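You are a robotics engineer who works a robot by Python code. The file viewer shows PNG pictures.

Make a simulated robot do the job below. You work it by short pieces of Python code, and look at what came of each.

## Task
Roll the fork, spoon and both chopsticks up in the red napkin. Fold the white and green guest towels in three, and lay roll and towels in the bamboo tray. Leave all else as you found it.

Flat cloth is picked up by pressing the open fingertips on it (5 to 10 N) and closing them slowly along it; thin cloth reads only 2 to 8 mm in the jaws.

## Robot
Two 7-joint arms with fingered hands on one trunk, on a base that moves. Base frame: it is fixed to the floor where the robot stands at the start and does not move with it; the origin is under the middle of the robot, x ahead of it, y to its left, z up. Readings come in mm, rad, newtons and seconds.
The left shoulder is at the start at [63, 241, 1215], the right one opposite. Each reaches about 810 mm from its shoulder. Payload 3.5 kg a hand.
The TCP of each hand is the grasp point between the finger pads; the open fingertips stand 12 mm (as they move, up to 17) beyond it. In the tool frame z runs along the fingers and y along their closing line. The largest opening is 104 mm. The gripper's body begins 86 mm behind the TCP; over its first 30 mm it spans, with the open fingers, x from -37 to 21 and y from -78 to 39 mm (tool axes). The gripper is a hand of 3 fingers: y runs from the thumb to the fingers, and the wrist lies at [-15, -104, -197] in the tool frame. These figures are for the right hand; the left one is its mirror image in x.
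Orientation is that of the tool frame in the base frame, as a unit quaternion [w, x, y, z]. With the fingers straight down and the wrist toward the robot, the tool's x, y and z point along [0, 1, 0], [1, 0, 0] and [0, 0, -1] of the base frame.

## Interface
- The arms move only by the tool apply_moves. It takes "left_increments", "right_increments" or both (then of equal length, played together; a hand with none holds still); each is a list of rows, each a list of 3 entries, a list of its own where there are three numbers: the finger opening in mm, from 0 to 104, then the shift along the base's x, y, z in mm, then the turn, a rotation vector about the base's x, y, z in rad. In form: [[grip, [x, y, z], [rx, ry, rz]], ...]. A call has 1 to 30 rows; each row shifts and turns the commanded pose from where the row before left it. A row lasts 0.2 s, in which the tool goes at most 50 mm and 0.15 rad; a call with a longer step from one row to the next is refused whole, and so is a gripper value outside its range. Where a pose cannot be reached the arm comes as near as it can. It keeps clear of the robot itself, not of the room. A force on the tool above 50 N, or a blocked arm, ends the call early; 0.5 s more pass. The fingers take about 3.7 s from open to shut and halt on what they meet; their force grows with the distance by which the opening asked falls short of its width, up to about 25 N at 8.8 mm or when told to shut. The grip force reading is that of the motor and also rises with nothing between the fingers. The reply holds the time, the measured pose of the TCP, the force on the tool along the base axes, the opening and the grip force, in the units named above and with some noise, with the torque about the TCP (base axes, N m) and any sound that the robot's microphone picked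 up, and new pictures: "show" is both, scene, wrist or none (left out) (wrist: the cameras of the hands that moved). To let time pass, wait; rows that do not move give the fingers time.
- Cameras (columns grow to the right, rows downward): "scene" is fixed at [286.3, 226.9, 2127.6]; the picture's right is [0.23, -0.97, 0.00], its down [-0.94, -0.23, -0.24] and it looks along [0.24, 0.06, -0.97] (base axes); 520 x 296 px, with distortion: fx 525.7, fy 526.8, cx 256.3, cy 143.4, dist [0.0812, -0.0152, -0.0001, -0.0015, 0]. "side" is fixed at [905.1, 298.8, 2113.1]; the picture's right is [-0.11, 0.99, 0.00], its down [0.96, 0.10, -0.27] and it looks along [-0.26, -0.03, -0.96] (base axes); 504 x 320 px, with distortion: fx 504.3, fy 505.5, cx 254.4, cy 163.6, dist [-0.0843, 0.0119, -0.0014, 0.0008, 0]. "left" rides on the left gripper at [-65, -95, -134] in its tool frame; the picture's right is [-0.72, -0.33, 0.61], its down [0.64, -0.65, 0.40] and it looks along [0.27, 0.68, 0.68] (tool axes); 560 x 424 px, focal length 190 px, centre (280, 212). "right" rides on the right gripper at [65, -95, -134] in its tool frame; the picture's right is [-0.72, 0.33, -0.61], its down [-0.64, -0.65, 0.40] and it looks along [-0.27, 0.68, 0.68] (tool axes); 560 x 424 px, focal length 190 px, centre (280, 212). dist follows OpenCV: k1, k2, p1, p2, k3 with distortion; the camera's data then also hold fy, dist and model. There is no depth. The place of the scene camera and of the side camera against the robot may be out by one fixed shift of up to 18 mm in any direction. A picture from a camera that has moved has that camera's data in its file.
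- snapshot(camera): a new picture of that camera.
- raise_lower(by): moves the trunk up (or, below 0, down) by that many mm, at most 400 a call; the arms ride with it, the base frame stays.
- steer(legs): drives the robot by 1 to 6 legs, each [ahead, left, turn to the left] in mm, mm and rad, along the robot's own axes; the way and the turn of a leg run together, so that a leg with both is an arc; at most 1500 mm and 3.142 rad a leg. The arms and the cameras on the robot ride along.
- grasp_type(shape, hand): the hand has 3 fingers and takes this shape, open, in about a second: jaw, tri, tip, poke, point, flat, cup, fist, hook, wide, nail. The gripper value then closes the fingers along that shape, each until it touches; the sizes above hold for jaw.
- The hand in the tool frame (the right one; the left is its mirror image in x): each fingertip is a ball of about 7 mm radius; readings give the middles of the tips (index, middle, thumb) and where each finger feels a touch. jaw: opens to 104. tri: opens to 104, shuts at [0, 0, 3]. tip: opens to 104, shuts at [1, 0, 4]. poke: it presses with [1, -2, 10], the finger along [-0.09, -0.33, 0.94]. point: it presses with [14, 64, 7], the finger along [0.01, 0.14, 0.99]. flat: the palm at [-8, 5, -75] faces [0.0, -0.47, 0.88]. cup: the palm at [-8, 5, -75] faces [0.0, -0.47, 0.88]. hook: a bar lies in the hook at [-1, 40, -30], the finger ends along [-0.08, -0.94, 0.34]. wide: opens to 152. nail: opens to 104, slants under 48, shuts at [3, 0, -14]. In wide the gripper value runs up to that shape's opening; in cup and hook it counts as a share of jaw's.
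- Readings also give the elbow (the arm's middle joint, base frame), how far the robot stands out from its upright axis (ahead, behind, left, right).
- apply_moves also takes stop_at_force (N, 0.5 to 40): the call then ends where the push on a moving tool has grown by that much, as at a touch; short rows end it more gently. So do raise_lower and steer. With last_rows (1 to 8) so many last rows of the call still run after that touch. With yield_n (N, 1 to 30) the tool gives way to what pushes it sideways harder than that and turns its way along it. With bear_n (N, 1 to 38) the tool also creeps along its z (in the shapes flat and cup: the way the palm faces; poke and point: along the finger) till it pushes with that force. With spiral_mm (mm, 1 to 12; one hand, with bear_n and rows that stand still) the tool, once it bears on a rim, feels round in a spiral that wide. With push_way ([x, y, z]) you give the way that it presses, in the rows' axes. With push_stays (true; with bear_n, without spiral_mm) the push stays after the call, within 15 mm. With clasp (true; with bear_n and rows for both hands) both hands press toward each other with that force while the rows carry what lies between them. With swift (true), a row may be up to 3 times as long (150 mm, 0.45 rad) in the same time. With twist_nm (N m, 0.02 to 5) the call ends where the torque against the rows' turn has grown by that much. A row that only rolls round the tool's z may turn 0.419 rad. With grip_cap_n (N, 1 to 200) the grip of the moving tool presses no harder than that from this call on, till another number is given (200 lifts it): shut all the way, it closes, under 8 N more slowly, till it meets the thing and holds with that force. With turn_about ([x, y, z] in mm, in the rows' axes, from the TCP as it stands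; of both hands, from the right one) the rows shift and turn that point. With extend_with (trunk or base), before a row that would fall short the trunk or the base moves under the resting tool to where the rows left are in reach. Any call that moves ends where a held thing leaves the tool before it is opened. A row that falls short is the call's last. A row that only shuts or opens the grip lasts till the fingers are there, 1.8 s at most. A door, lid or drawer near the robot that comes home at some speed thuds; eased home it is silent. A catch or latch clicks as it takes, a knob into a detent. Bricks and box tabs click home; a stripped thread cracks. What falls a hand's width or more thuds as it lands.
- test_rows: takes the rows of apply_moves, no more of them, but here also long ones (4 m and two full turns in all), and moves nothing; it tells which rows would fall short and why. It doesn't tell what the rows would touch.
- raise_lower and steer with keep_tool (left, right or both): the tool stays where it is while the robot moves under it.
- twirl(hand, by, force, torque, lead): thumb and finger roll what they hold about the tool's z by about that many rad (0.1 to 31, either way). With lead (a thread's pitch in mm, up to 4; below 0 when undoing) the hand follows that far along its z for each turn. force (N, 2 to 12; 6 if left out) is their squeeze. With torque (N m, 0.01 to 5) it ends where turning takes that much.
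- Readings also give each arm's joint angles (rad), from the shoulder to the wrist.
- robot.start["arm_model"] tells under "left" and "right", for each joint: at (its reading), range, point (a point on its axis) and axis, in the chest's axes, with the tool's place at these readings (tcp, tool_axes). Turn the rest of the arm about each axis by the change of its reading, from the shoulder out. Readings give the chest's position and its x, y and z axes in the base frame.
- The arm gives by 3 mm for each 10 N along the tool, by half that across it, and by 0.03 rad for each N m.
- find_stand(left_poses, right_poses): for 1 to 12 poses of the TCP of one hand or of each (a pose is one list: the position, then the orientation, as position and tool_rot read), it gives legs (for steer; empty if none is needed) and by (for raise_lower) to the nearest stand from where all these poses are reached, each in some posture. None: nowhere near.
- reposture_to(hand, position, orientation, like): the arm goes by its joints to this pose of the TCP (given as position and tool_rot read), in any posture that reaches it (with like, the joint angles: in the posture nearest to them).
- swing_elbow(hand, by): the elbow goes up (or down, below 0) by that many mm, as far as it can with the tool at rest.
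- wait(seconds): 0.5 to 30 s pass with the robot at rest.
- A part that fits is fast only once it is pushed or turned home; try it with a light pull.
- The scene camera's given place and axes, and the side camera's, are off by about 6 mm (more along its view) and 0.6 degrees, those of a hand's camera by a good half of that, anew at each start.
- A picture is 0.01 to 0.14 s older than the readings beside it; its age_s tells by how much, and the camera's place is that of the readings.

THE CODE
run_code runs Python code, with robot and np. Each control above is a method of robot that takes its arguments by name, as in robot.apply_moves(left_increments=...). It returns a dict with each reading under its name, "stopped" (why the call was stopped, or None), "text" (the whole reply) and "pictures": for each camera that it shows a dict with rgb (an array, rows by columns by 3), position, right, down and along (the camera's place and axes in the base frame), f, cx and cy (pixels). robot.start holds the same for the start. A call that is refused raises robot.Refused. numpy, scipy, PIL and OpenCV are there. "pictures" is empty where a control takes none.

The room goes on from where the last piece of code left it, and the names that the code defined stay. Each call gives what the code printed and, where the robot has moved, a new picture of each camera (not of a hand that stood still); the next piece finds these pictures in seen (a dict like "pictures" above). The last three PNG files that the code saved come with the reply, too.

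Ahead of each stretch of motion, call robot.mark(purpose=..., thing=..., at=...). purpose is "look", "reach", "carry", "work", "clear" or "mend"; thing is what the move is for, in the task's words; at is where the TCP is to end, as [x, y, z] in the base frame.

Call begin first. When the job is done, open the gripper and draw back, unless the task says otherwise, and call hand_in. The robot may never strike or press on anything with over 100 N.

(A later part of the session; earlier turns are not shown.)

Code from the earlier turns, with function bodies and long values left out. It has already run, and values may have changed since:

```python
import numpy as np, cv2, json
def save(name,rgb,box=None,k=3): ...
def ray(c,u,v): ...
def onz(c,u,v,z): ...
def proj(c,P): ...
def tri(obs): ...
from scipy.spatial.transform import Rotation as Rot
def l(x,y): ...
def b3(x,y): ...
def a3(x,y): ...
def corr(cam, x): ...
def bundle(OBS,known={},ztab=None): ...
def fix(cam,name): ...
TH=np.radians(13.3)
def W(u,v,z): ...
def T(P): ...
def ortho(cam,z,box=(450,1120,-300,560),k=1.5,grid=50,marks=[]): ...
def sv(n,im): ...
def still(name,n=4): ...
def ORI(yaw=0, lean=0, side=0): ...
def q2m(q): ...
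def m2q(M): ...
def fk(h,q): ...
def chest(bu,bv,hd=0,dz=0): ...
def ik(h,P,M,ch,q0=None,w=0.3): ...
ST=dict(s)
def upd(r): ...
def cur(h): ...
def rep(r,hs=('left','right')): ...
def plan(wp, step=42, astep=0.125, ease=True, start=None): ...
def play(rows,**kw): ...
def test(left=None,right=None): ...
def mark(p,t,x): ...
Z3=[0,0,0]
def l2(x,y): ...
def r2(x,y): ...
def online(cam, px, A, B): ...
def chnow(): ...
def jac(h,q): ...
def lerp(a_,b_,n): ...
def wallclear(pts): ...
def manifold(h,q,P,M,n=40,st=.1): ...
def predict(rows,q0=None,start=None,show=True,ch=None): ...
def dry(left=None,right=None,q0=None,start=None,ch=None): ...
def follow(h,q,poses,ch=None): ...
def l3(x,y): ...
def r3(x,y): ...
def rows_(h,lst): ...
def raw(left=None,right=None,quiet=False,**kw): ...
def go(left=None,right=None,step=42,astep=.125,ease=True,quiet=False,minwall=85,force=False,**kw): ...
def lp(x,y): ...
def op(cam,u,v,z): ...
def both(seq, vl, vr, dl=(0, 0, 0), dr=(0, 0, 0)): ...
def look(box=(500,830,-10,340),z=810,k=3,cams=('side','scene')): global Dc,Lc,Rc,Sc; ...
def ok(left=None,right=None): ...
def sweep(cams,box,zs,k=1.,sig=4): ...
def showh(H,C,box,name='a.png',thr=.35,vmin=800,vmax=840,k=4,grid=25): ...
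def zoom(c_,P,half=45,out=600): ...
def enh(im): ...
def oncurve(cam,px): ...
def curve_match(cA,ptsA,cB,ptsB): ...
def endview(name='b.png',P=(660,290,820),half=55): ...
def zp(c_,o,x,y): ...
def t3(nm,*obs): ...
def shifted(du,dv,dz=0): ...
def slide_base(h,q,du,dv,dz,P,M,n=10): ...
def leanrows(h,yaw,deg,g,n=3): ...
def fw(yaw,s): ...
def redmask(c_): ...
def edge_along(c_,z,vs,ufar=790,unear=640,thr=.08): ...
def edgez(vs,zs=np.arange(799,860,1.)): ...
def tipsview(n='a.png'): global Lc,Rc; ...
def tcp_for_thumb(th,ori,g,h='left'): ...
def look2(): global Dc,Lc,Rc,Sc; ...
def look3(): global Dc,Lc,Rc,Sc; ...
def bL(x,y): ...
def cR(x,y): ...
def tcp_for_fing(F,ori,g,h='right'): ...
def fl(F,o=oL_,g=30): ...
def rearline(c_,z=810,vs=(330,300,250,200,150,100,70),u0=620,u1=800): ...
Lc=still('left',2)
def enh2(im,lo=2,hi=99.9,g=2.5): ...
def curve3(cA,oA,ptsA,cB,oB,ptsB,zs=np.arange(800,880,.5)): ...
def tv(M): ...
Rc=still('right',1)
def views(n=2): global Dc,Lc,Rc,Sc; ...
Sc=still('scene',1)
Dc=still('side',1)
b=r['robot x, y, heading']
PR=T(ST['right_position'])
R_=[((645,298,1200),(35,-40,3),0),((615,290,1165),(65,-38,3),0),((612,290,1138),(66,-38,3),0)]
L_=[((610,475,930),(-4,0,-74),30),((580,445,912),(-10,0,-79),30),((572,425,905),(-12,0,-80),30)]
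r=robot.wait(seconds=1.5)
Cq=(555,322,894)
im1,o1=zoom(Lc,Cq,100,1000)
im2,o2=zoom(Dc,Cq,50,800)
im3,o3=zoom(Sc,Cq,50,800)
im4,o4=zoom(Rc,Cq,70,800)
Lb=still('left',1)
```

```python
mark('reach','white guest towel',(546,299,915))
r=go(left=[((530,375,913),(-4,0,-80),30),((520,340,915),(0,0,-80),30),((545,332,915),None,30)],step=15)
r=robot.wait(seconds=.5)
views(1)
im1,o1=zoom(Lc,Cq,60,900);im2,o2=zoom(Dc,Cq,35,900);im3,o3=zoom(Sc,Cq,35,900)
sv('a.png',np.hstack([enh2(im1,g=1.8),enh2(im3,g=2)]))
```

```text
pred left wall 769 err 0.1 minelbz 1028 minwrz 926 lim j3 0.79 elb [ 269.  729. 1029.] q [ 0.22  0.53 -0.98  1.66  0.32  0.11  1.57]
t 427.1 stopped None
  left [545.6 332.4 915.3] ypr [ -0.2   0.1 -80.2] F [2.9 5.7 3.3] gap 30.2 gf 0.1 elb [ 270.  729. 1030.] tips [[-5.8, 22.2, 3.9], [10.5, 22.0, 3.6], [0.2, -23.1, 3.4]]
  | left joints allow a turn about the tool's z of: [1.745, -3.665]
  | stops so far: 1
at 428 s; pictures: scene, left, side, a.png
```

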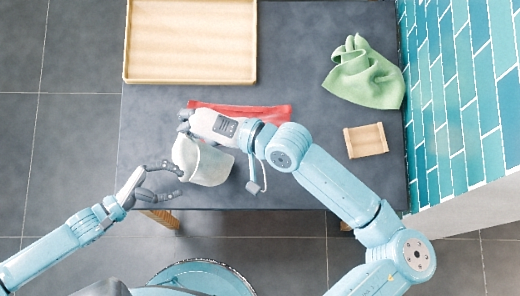

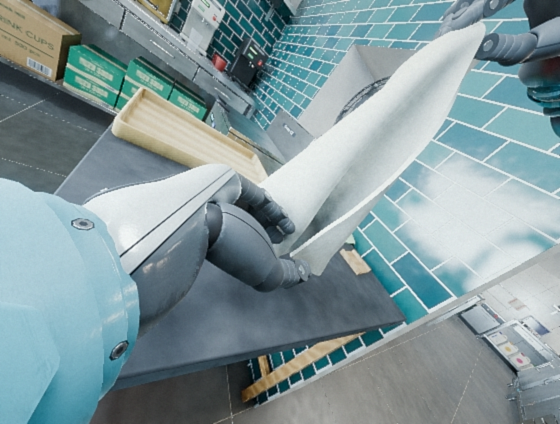

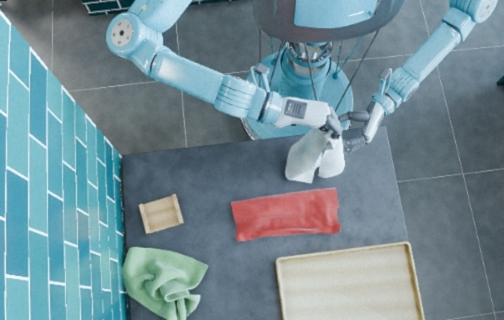

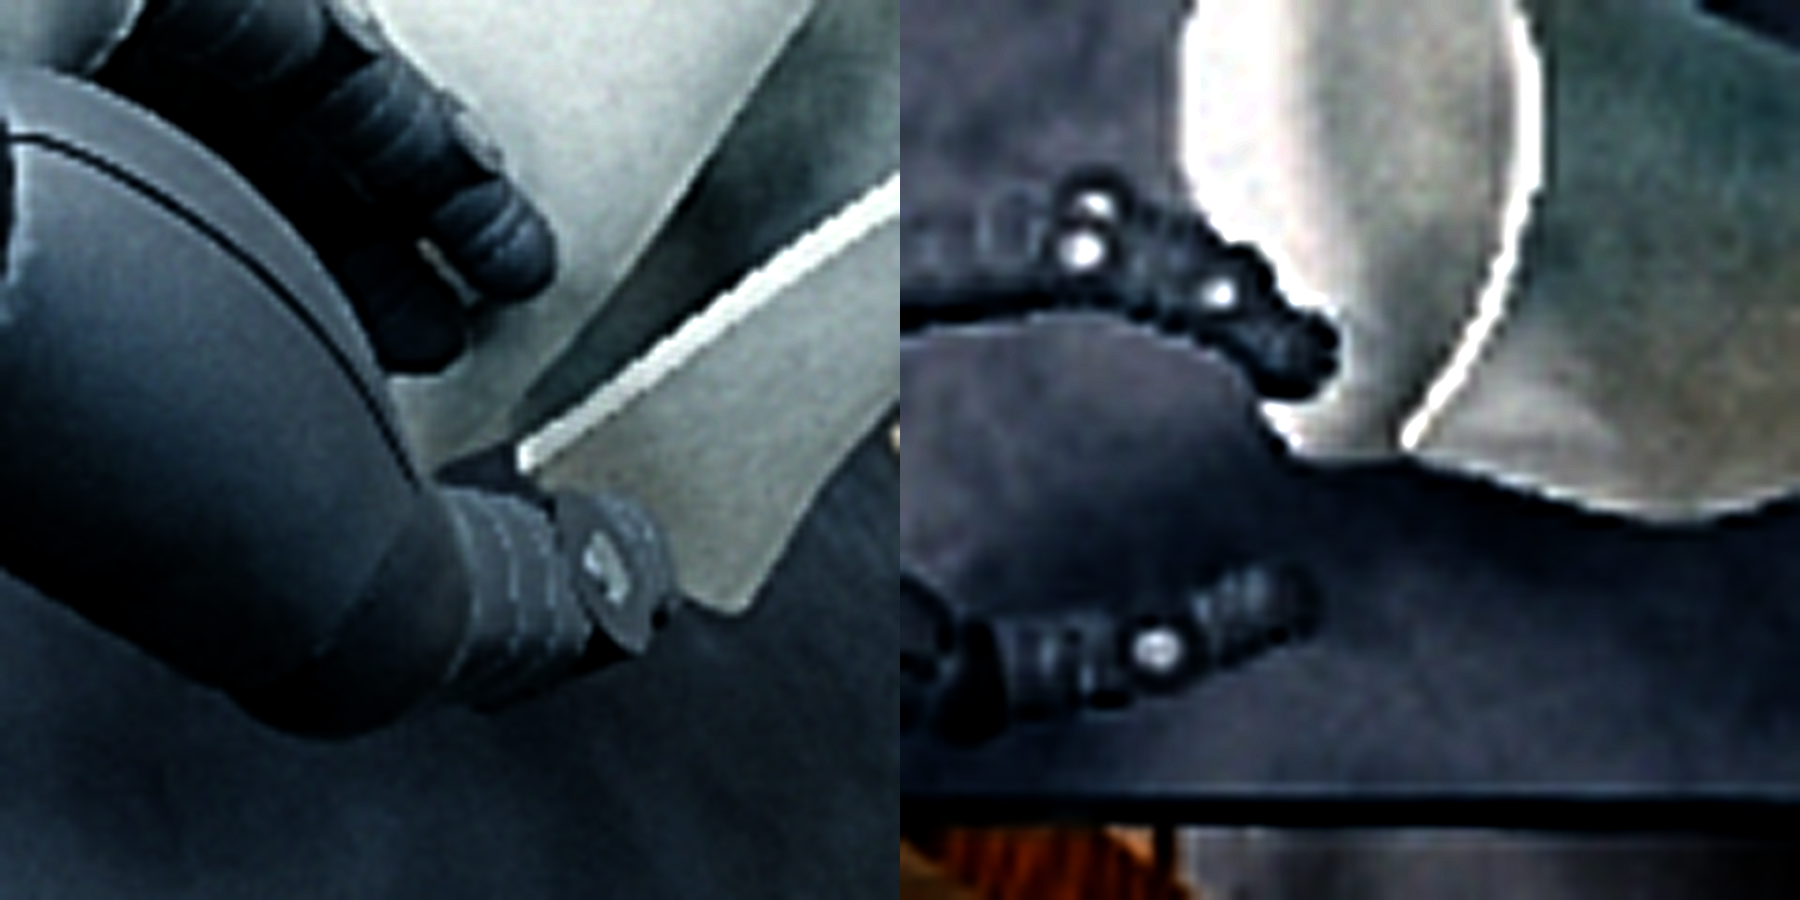

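```python
Cn=t3('corner LS',zp(Lc,o1,522,462),zp(Sc,o3,1405-900,445))
t3('index tip',zp(Lc,o1,510,255),zp(Sc,o3,1300-900,350))
print(T(cur('left')[0]+cur('left')[1]@np.array(ST['left_fingertips'][0])))
r=go(left=[((557,329,915),None,30),((558,315,915),None,30),((551,299,915),None,30)],step=10,quiet=True);rep(r,['left'])
r=robot.wait(seconds=.5)
views(1)
im1,o1=zoom(Lc,Cq,60,900);im2,o2=zoom(Dc,Cq,35,900);im3,o3=zoom(Sc,Cq,35,900)
sv('a.png',np.hstack([enh2(im1,g=1.3),enh2(im3,g=2)]))
```

```text
corner LS [554.9 311.5 896.5] [1.0, 1.0]
index tip [568.2 328.1 920. ] [0.8, 0.8]
[567.8  327.51 920.3 ]
t 429.3 stopped None
  left [550.9 298.9 914.7] ypr [ -0.1  -0.  -80.2] F [4.  5.8 3.4] gap 30.2 gf 0.0 elb [ 276.  700. 1019.] tips [[-5.8, 22.2, 3.9], [10.5, 22.0, 3.6], [0.2, -23.1, 3.4]]
  | left joints allow a turn about the tool's z of: [1.571, -3.316]
  | stops so far: 1
at 430 s; pictures: scene, left, side, a.png
```

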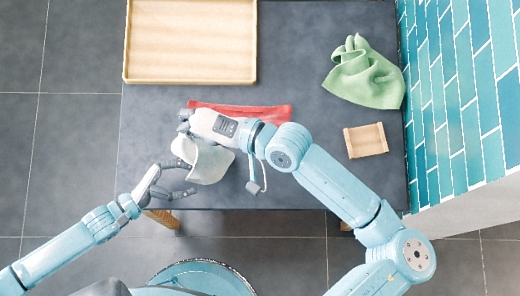

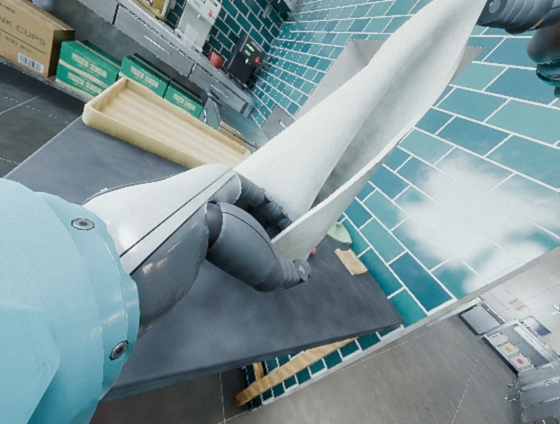

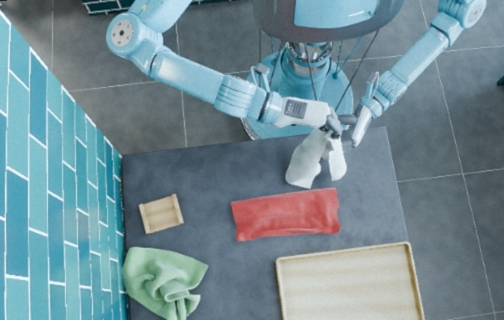

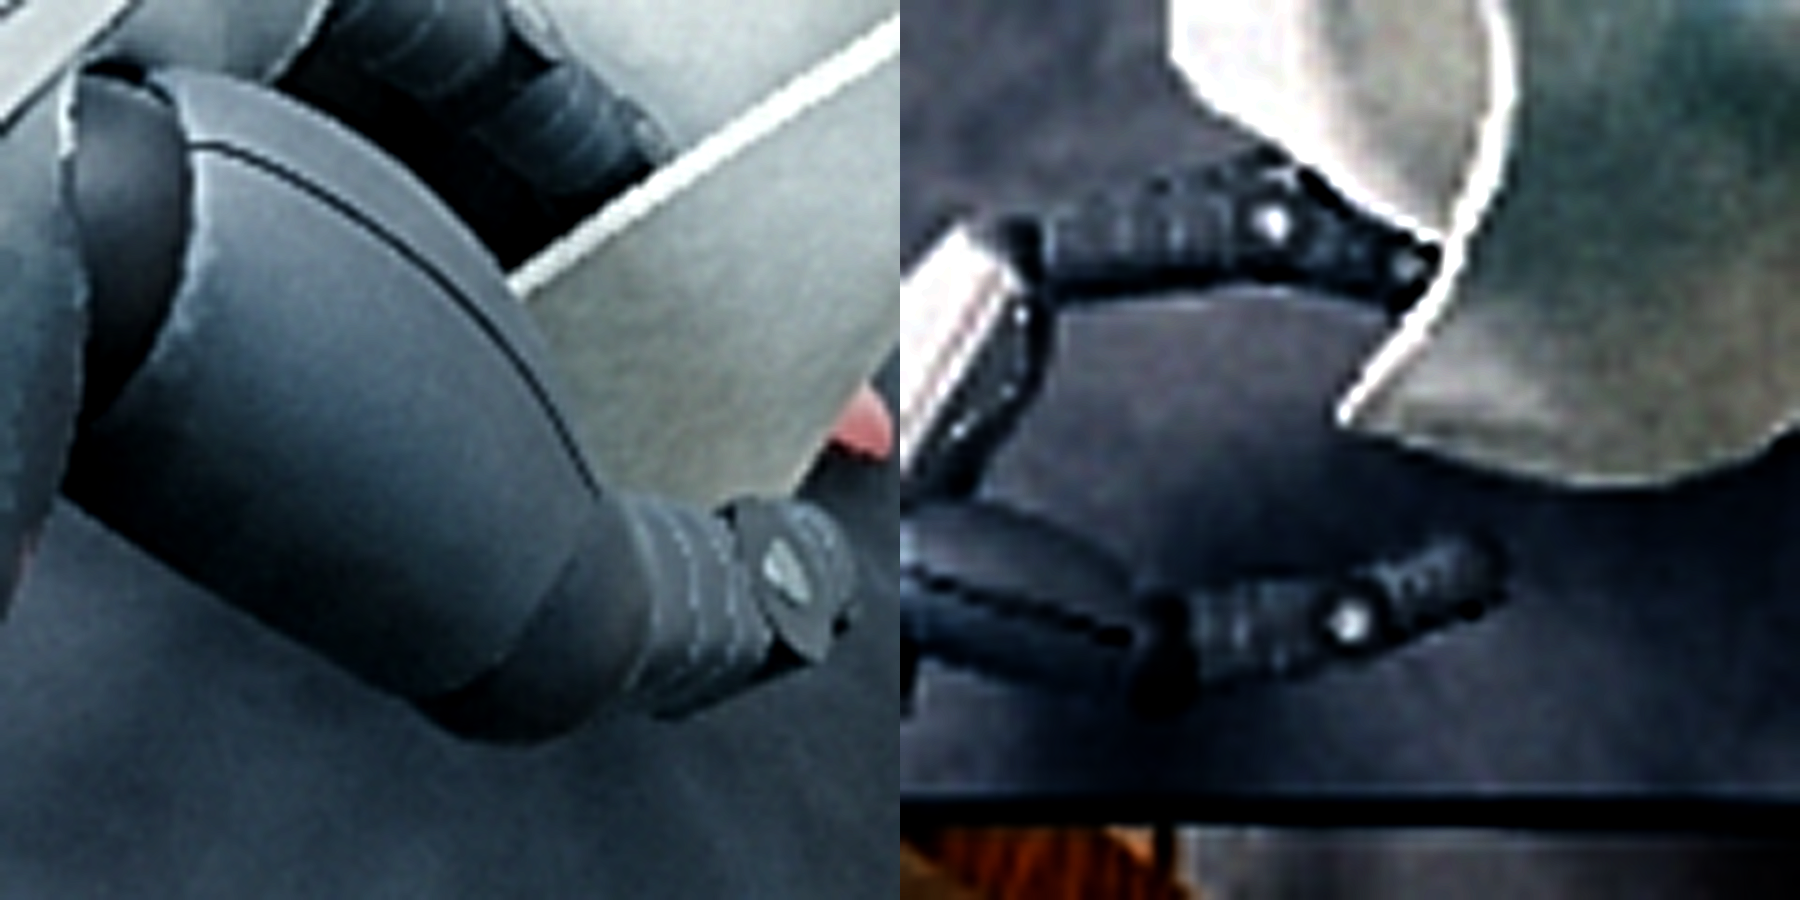

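```python
c_,x,y=zp(Sc,o3,442,418);Cn=T(onz(c_,x,y,897));print(Cn)
tgt=Cn+np.array([-7,-21,15.])+np.array([0,3.5,.6]);d=(tgt-T(ST['left_position']))/4;print(tgt)
r=raw(left=[(25,d),(20,d),(15,d),(10,d),(5,Z3),(0,Z3),(0,Z3),(0,Z3)],grip_cap_n=15)
views(1)
im1,o1=zoom(Lc,Cq,60,900);im3,o3=zoom(Sc,Cq,35,900)
sv('a.png',np.hstack([enh2(im1,g=1.3),enh2(im3,g=2)]))
```

```text
[560.76 323.71 897.  ]
[553.76 306.21 912.6 ]
t 433.9 stopped None
  left [553.8 305.7 913.1] ypr [ -0.1  -0.  -80.2] F [3.5 5.6 4. ] gap 4.6 gf 14.9 elb [ 279.  706. 1021.] tips [[-5.6, 8.1, 3.6], [10.7, 6.8, 2.3], [0.1, -5.7, 2.3]]
  | left_mean force: [1.93, 6.14, 3.78]
  | right_mean force: [-0.01, -1.15, -0.32]
  | left joints allow a turn about the tool's z of: [1.571, -3.316]
  | stops so far: 1
at 434 s; pictures: scene, left, side, a.png
```

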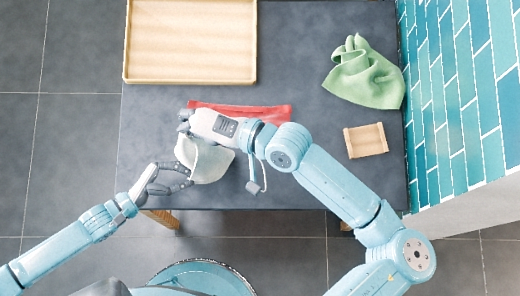

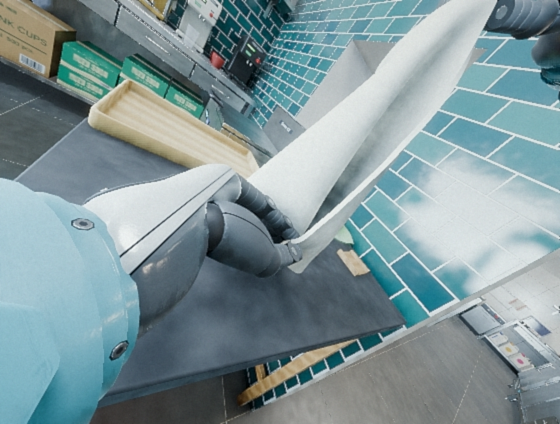

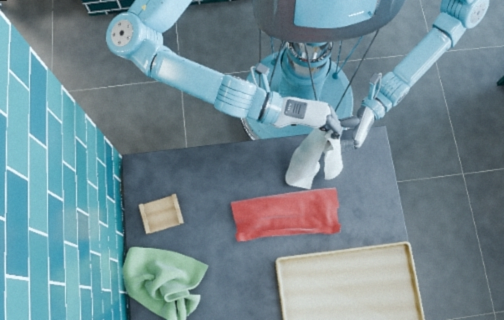

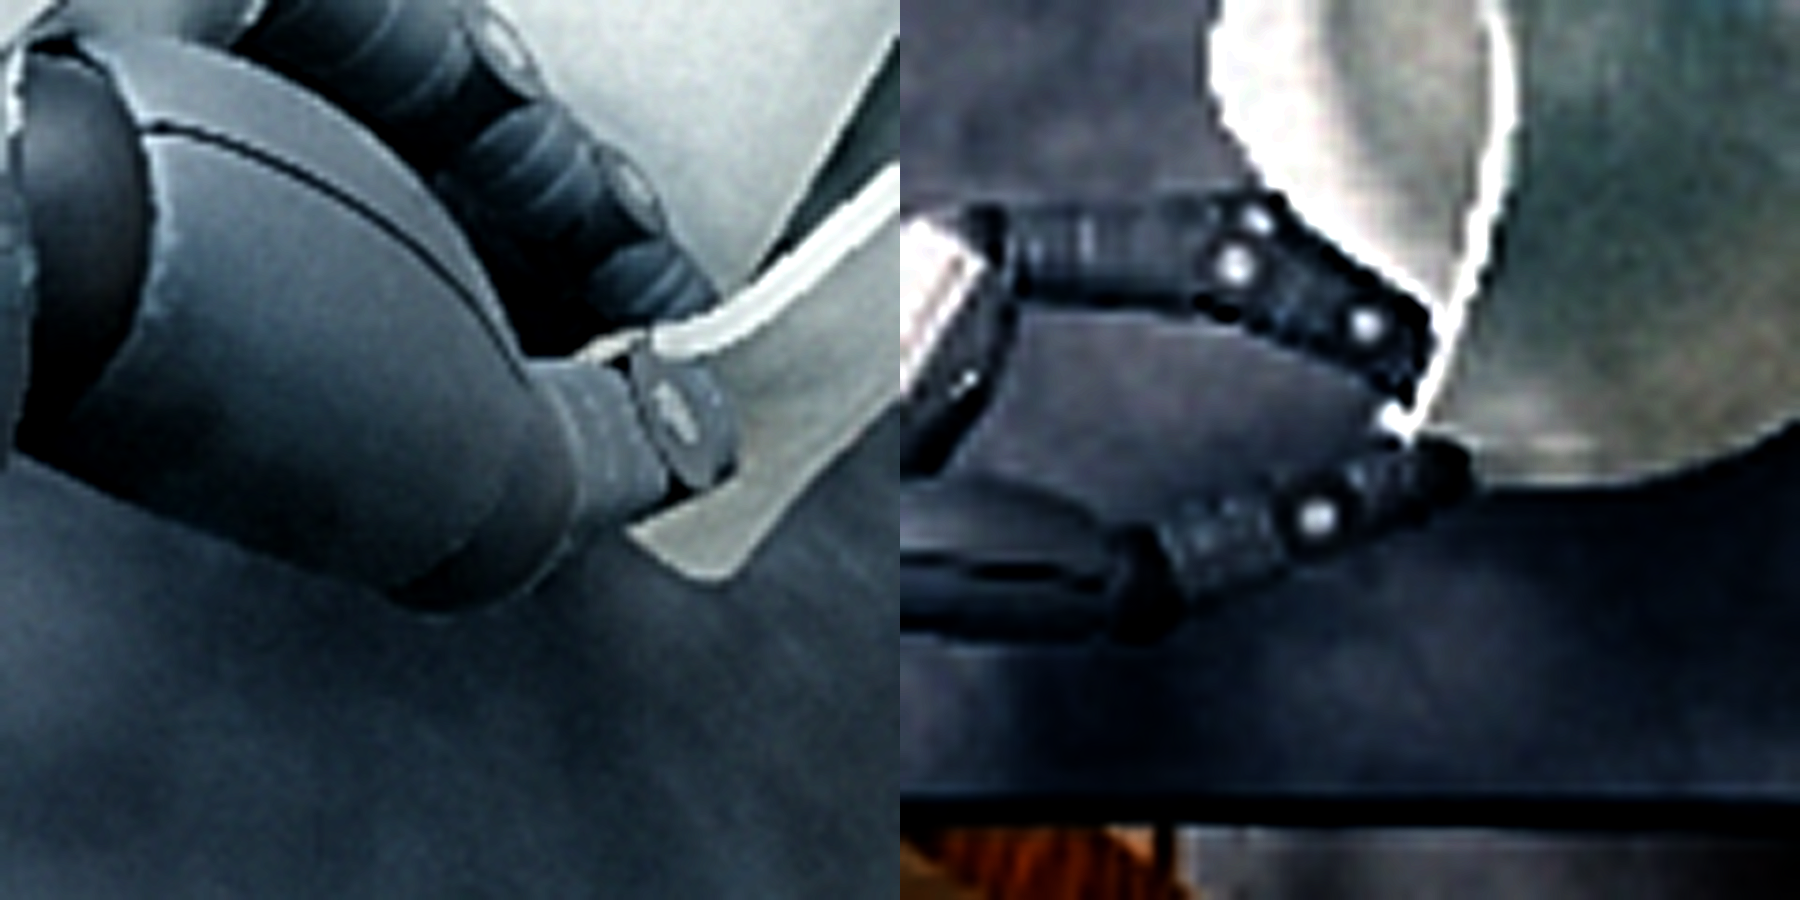

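```python
R_=[((608,273,1154),(45,-35,2),0),((605,253,1154),(20,-30,0),0),((600,251,1110),(0,-25,0),0)]
L_=[((568,367,956),(0,-5,-58),0),((585,437,1026),(0,-15,-30),0),((600,479,1110),(0,-25,0),0)]
mark('work','white guest towel',(600,251,1110))
rows=plan(dict(left=L_,right=R_),22,.08,True)
pl,pr=cur('left')[0],cur('right')[0];ds=[]
for a,b in zip(rows['left_increments'],rows['right_increments']):
    pl=pl+a[1];pr=pr+b[1];ds.append(round(np.linalg.norm(pl-pr)))
print(ds)
r=go(left=L_,right=R_,step=22,astep=.08)
r=robot.wait(seconds=1)
views(1)
sv('a.png',np.hstack([enh2(zoom(Dc,(600,365,980),70,900)[0],g=1.3),enh2(zoom(Sc,(600,365,980),80,900)[0],g=2)]))
```

```text
[232, 230, 228, 226, 224, 222, 220, 220, 221, 223, 224, 225, 225, 224, 223, 223, 223, 225, 227, 228]
  pred left wall 735 err 0.3 minelbz 1024 minwrz 943 lim j3 0.02 elb [ 405.  740. 1112.] q [ 0.82  0.57 -1.    2.49  0.   -1.84  1.1 ]
  pred right wall 175 err 7.9 minelbz 1073 minwrz 1232 lim j3 0.02 elb [ 388.   17. 1073.] q [ 0.68  0.41 -0.88  2.46 -0.13 -1.86  0.91]
t 438.3 stopped None
  left [ 600.   479.5 1109.4] ypr [  0.  -25.   -0.1] F [-1.  -1.5 -0.9] gap 4.0 gf 15.0 elb [ 406.  743. 1114.] tips [[-6.1, 7.2, 2.4], [10.7, 6.8, 2.3], [-1.4, -6.8, 2.5]]
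  right [ 602.7  252.  1109.6] ypr [  1.7 -25.    0.1] F [-0.  -0.5  0.4] gap 0.0 gf 15.0 elb [ 402.   -5. 1096.] tips [[5.8, 4.6, 4.8], [-12.7, 0.5, 4.0], [0.4, -8.7, 3.5]]
  | left joints allow a turn about the tool's z of: [4.887, -0.175]
  | right joints allow a turn about the tool's z of: [0.698, -4.887]
  | stops so far: 1
at 440 s; pictures: scene, right, left, side, a.png
```

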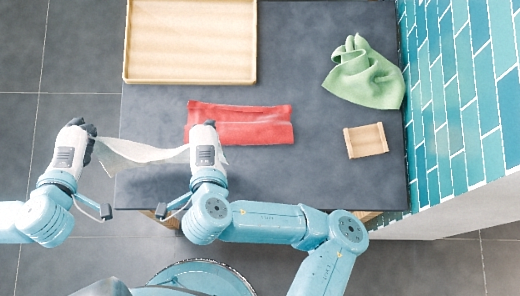

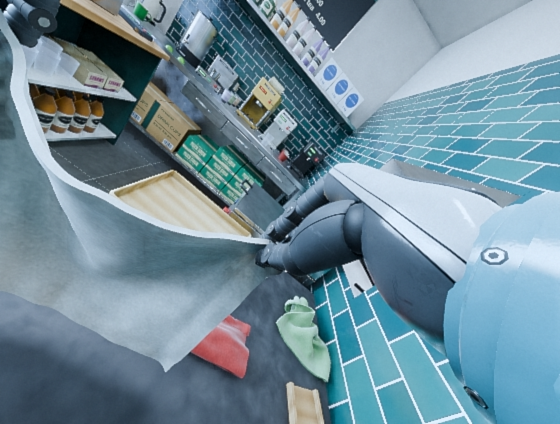

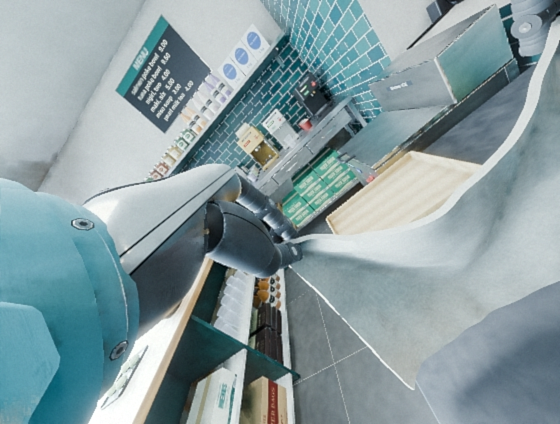

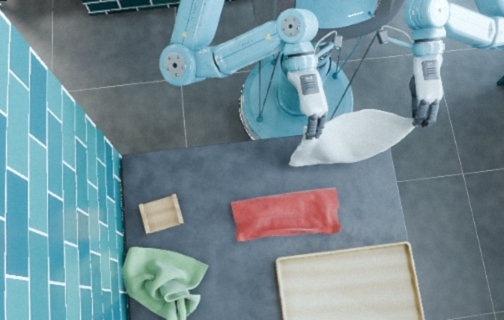

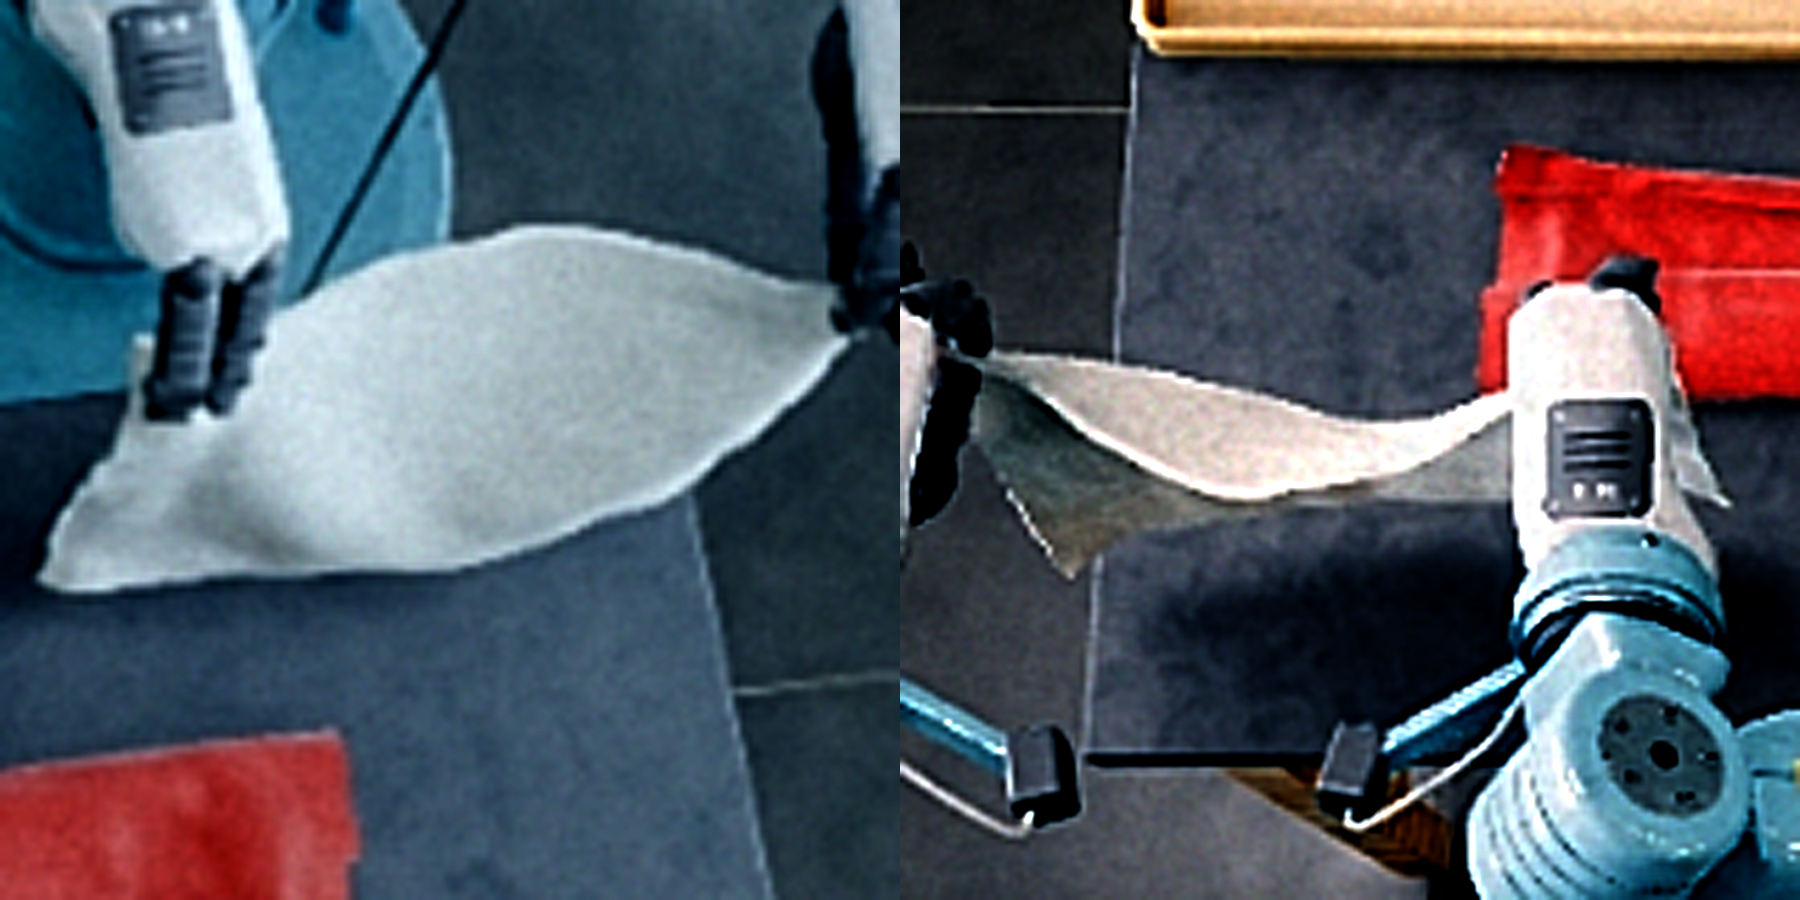

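```python
_,o2=zoom(Dc,(600,365,980),70,900);_,o3=zoom(Sc,(600,365,980),80,900)
BR=t3('BR',zp(Dc,o2,40,580),zp(Sc,o3,830,505),(Rc,165,371))
BL=t3('BL',zp(Sc,o3,172,577),(Lc,413,390))
print(np.linalg.norm(BR-BL))
def curve3(cA,oA,ptsA,cB,oB,ptsB,zs=np.arange(800,880,.5),pr=True):
    B=np.array([zp(cB,oB,*p)[1:] for p in ptsB]);BB=np.concatenate([np.linspace(B[i],B[i+1],30) for i in range(len(B)-1)]);out=[]
    for p in ptsA:
        c_,x,y=zp(cA,oA,*p);P=np.array([onz(c_,x,y,z) for z in zs]);q=proj(cB,P)
        d=np.linalg.norm(q[:,None]-BB[None],axis=2).min(1);i=d.argmin();out.append(T(P[i]))
        if pr: print(p,T(P[i]).round(1),d[i].round(2))
    return np.array(out)
E=curve3(Sc,o3,[(100,365),(150,400),(220,450),(290,487),(350,495),(420,480),(500,455),(590,405)],Dc,o2,[(830,287),(770,283),(680,255),(600,232),(530,228),(450,247),(370,262),(280,310)],zs=np.arange(1040,1140,.5))
pl=T(ST['left_position']);pr=T(ST['right_position'])
C_=np.vstack([pl,E,pr]);print(np.linalg.norm(np.diff(C_,axis=0),axis=1).sum())
sv('a.png',np.hstack([enh2(zoom(Lc,pl,50,800)[0],g=1.2),enh2(zoom(Rc,pr,50,800)[0],g=1.2)]))
sv('b.png',np.hstack([enh2(zoom(Rc,pl,50,800)[0],g=1.2),enh2(zoom(Lc,pr,50,800)[0],g=1.2)]))
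```

```text
BR [600.5 219.  868.3] [1.0, 3.4, 2.6]
BL [573.9 507.2 849.1] [0.8, 0.8]
290.09702499031914
(100, 365) [ 598.2  464.1 1115. ] 0.13
(150, 400) [ 589.1  449.8 1101.5] 0.06
(220, 450) [ 573.2  426.4 1092.5] 0.09
(290, 487) [ 560.6  401.8 1088.5] 0.04
(350, 495) [ 557.5  380.  1090. ] 0.06
(420, 480) [ 561.9  354.5 1095. ] 0.15
(500, 455) [ 568.5  324.8 1106. ] 0.18
(590, 405) [ 583.3  291.8 1120. ] 0.11
260.8618563197874
at 440 s; pictures: a.png, b.png
```

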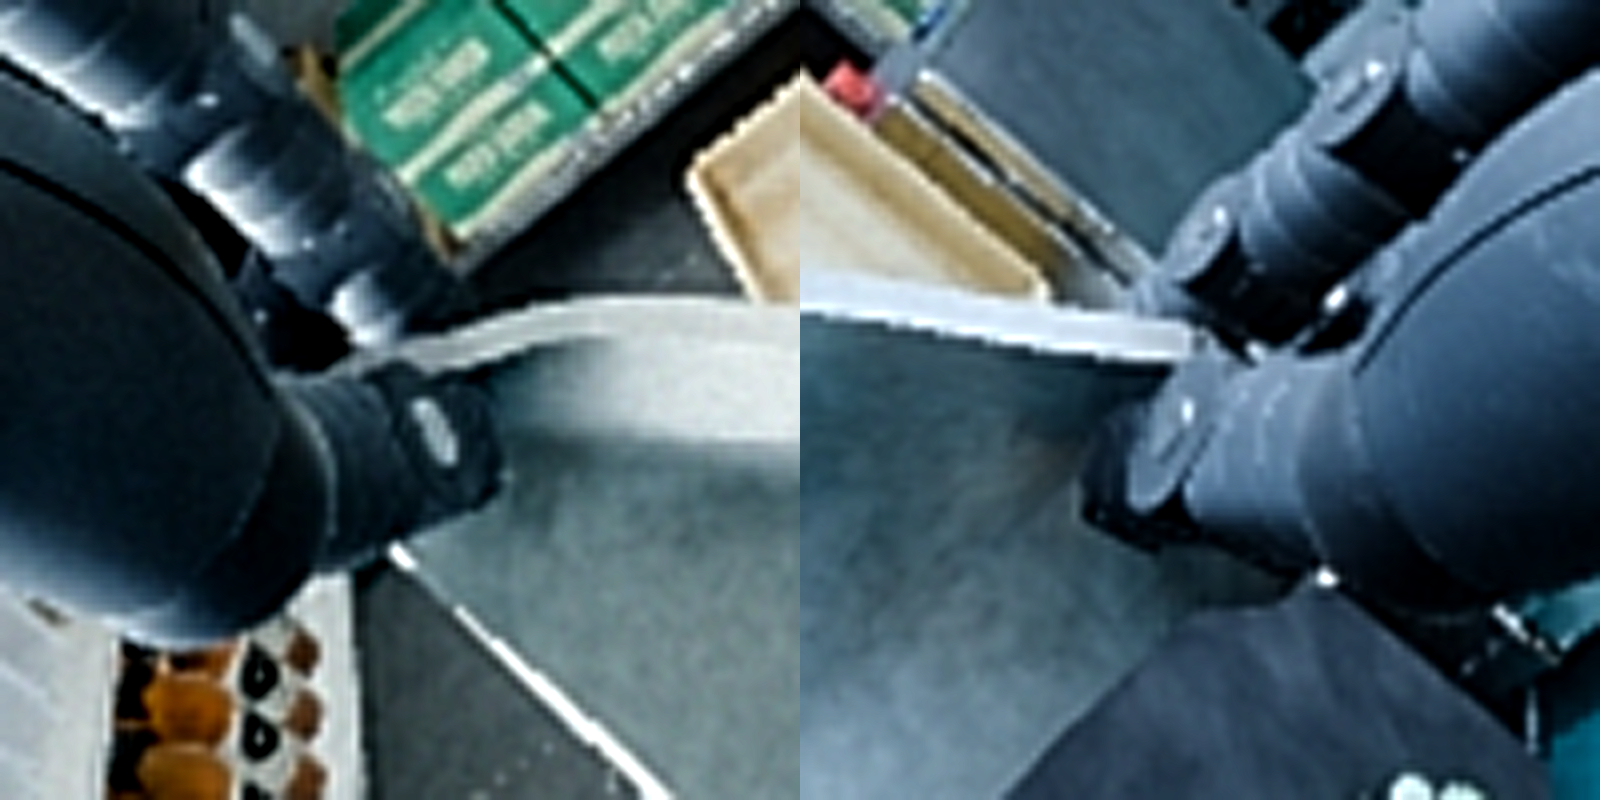

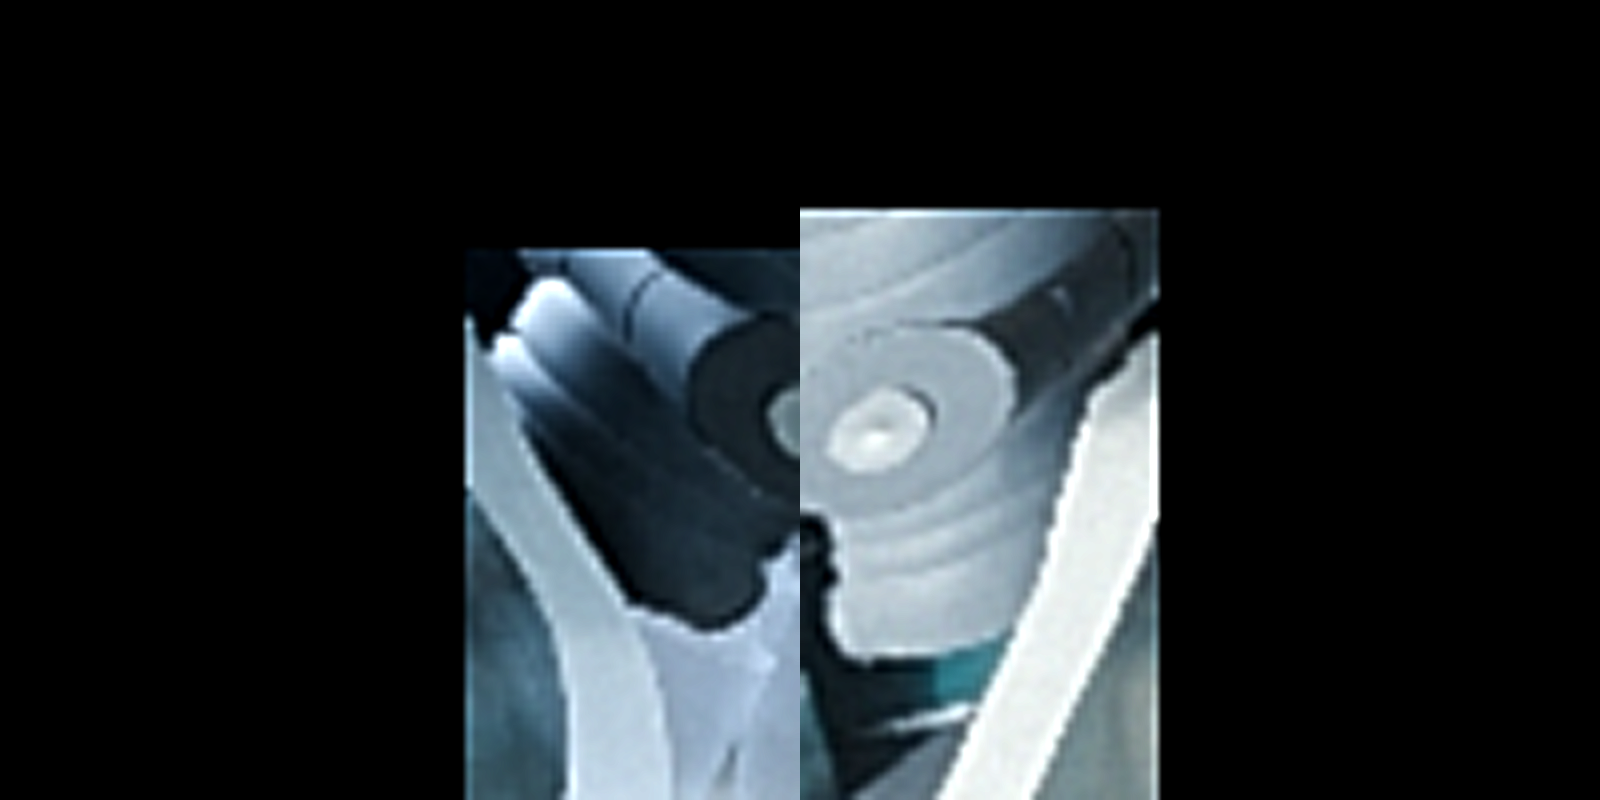

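```python
def trial(keys,du,vl=484,vr=240,step=45):
    L_=[((u+du,vl,z),(0,l,0),0) for u,z,l in keys];R_=[((u+du,vr,z),(0,l,0),0) for u,z,l in keys]
    rows=plan(dict(left=L_,right=R_),step,.14,False);print('du',du,len(rows['left_increments']))
    predict(rows,show=True)
    # long rows for test
    rr={}
    for h,w in(('left',L_),('right',R_)):
        P,M=cur(h);o=[]
        for (x,oo,g) in w:
            P2,M2=W(*x),ORI(*oo);o.append([0,(P2-P).tolist(),Rot.from_matrix(M2@M.T).as_rotvec().tolist()]);P,M=P2,M2
        rr[h+'_increments']=o
    t_=robot.test_rows(**rr)['text'];print('\n'.join(l for l in t_.split('\n') if 'fingertips' not in l)[:700])
keys=[(490,1000,-5),(600,950,5),(660,885,5),(620,868,-15),(588,826,-30),(520,830,-40),(510,788,-45),(486,812,-45),(530,880,-15),(590,870,10),(628,832,22)]
for du in (0,40,64,90): trial(keys,du)
```

```text
du 0 37
  pred left wall 708 err 34.4 minelbz 995 minwrz 854 lim j3 0.02 elb [ 326.  498. 1033.] q [ 0.38 -0.34  0.09  1.45 -0.35 -1.48 -0.04]
  pred right wall 267 err 77.0 minelbz 993 minwrz 854 lim j4 0.02 elb [ 334.  127. 1019.] q [ 0.39 -0.03 -0.04  1.39 -2.84  1.44  2.98]
left hand would fall short: row 1 (row 1: joint 4 at its end (1 is at the shoulder); short by 133.0 mm and 0.297 rad; another posture of the arm reaches the last pose; with extend_with the robot looks for a place from which the rows are in reach)
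right hand would fall short: row 1 (row 1: joint 4 at its end (1 is at the shoulder); short by 100.0 mm and 0.209 rad; another posture of the arm reaches the last pose; with extend_with the robot looks for a place from which the rows are in reach)
du 40 32
  pred left wall 728 err 14.0 minelbz 1028 minwrz 860 lim j3 0.02 elb [ 406.  644. 1068.] q [ 0.7   0.22 -0.75  1.24  0.42 -1.39  0.61]
  pred right wall 258 err 8.8 minelbz 1023 minwrz 860 lim j3 0.02 elb [ 405.   82. 1067.] q [ 0.7   0.18 -0.74  1.21  0.39 -1.4   0.6 ]
every row is in reach
du 64 30
  pred left wall 735 err 5.3 minelbz 1036 minwrz 862 lim j3 0.02 elb [ 427.  636. 1086.] q [ 0.8   0.2  -0.82  1.08  0.49 -1.32  0.6 ]
  pred right wall 251 err 0.3 minelbz 1028 minwrz 862 lim j3 0.02 elb [ 424.   92. 1083.] q [ 0.79  0.15 -0.77  1.06  0.43 -1.33  0.57]
every row is in reach
du 90 27
  pred left wall 737 err 0.2 minelbz 1036 minwrz 870 lim j3 0.05 elb [ 445.  615. 1104.] q [ 0.89  0.13 -0.81  0.88  0.5  -1.25  0.52]
  pred right wall 250 err 0.3 minelbz 1027 minwrz 869 lim j3 0.08 elb [ 444.  112. 1103.] q [ 0.88  0.08 -0.76  0.84  0.45 -1.25  0.5 ]
every row is in reach
at 441 s; pictures: scene, side
```

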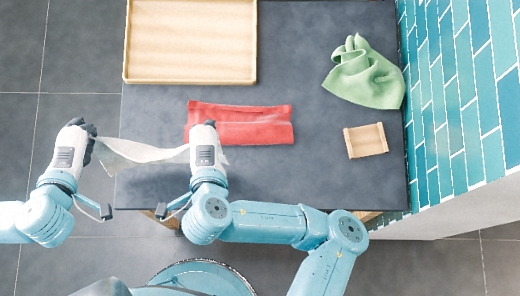

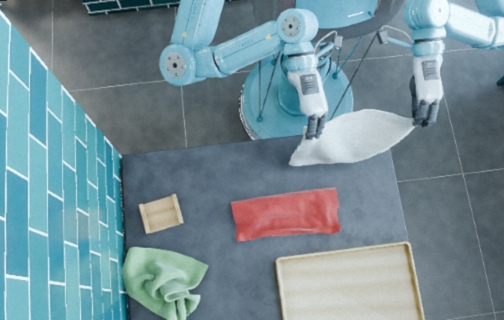

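```python
mark('work','white guest towel',(480,240,1060))
r=upd(robot.steer(legs=[[-95,0,0]]));rep(r,[])
b=r['robot x, y, heading'];print(T([b[0],b[1],0]),np.degrees(b[2]-TH))
L_=[((480,483,1068),(0,-8,0),0)];R_=[((480,240,1060),(0,-8,0),0)]
r=go(left=L_,right=R_,step=12,astep=.06)
r=robot.wait(seconds=1)
views(1)
im2,o2=zoom(Dc,(480,362,940),75,900);im3,o3=zoom(Sc,(480,362,940),85,900)
sv('a.png',np.hstack([enh2(im2,g=1.3),enh2(im3,g=2)]))
```

```text
t 442.4 stopped None
  | stops so far: 1
[ 75.42 357.74   0.  ] -0.4084496095564783
  pred left wall 750 err 0.3 minelbz 1105 minwrz 1245 lim j3 0.02 elb [ 311.  735. 1105.] q [ 0.79  0.55 -0.91  2.44  0.29 -1.94  1.1 ]
  pred right wall 296 err 0.3 minelbz 1084 minwrz 1241 lim j3 0.06 elb [ 299.   -2. 1084.] q [ 0.71  0.47 -0.87  2.41  0.2  -1.94  1.02]
t 444.4 stopped None
  left [ 479.5  483.4 1067.7] ypr [-0.1 -8.1  0.1] F [-0.3  0.7 -0.2] gap 4.0 gf 15.1 elb [ 309.  735. 1103.] tips [[-6.1, 7.2, 2.4], [11.4, 6.4, 3.2], [-1.4, -6.8, 2.5]]
  right [ 479.5  240.1 1060.4] ypr [-0.1 -8.   0.1] F [-0.2 -0.1  0.2] gap 0.0 gf 14.8 elb [ 298.    0. 1083.] tips [[5.8, 4.6, 4.8], [-12.7, 0.5, 4.0], [0.4, -8.7, 3.5]]
  | left joints allow a turn about the tool's z of: [4.538, -0.175]
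  | right joints allow a turn about the tool's z of: [0.0, -4.538]
  | stops so far: 1
at 446 s; pictures: scene, right, left, side, a.png
```

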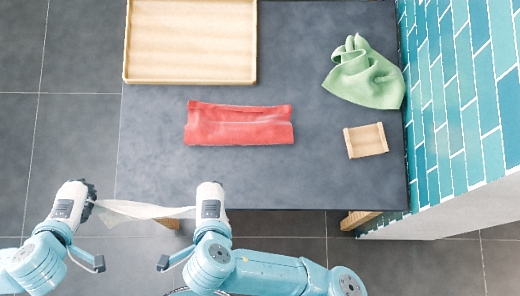

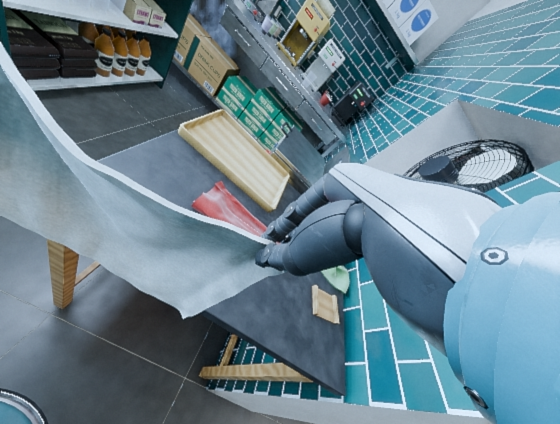

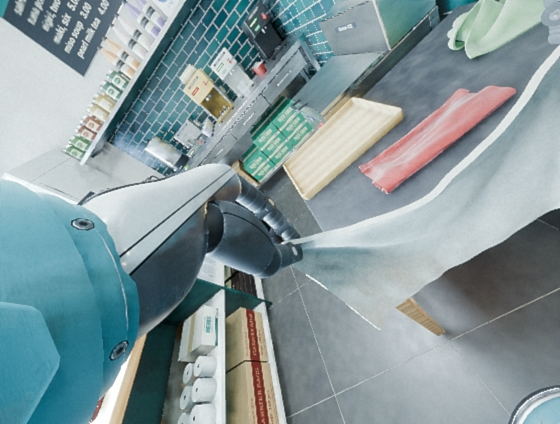

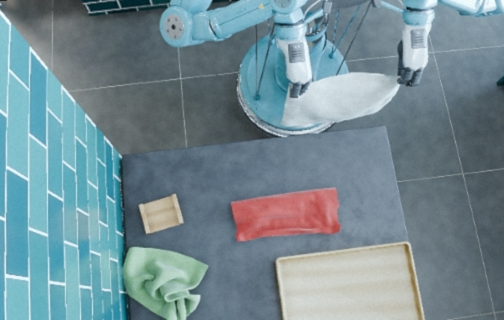

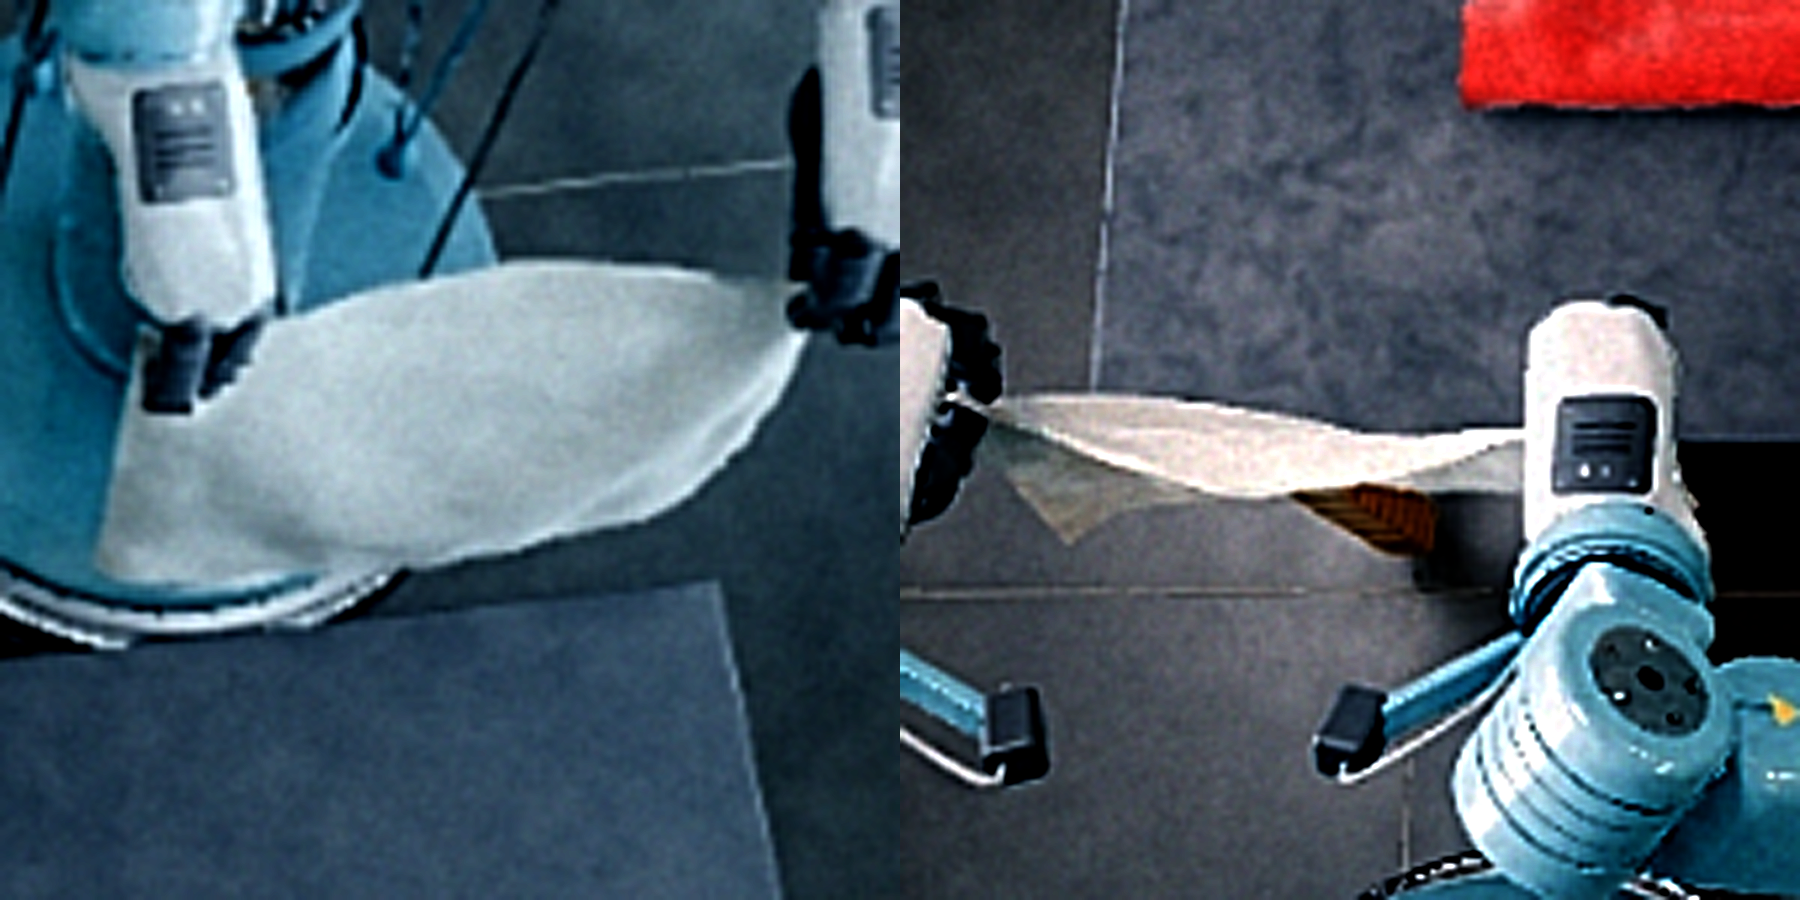

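```python
BR=t3('BR',zp(Dc,o2,98,572),(Rc,184,318))
BL=t3('BL',zp(Sc,o3,170,545),(Lc,381,330))
print(np.linalg.norm(BR-BL))
E=curve3(Sc,o3,[(110,420),(170,448),(250,475),(340,495),(420,487),(500,470),(590,442)],Dc,o2,[(790,285),(730,278),(650,265),(560,262),(480,270),(400,283),(330,303),(280,320)],zs=np.arange(1020,1100,.5))
pl=T(ST['left_position']);pr=T(ST['right_position'])
C_=np.vstack([pl,E,pr]);print(np.linalg.norm(np.diff(C_,axis=0),axis=1).sum())
```

```text
BR [470.2 219.  815.7] [1.6, 1.6]
BL [453.1 511.3 809.8] [1.2, 1.2]
292.8849370052072
(110, 420) [ 475.6  467.6 1068. ] 0.03
(170, 448) [ 466.   446.5 1060.5] 0.1
(250, 475) [ 456.3  416.7 1056.5] 0.04
(340, 495) [ 449.4  383.7 1050. ] 0.08
(420, 487) [ 451.9  352.5 1055. ] 0.07
(500, 470) [ 457.6  321.4 1061.5] 0.2
(590, 442) [ 467.3  286.8 1068.5] 0.12
256.02748458582033
at 446 s; pictures: none, as the robot has not moved
```

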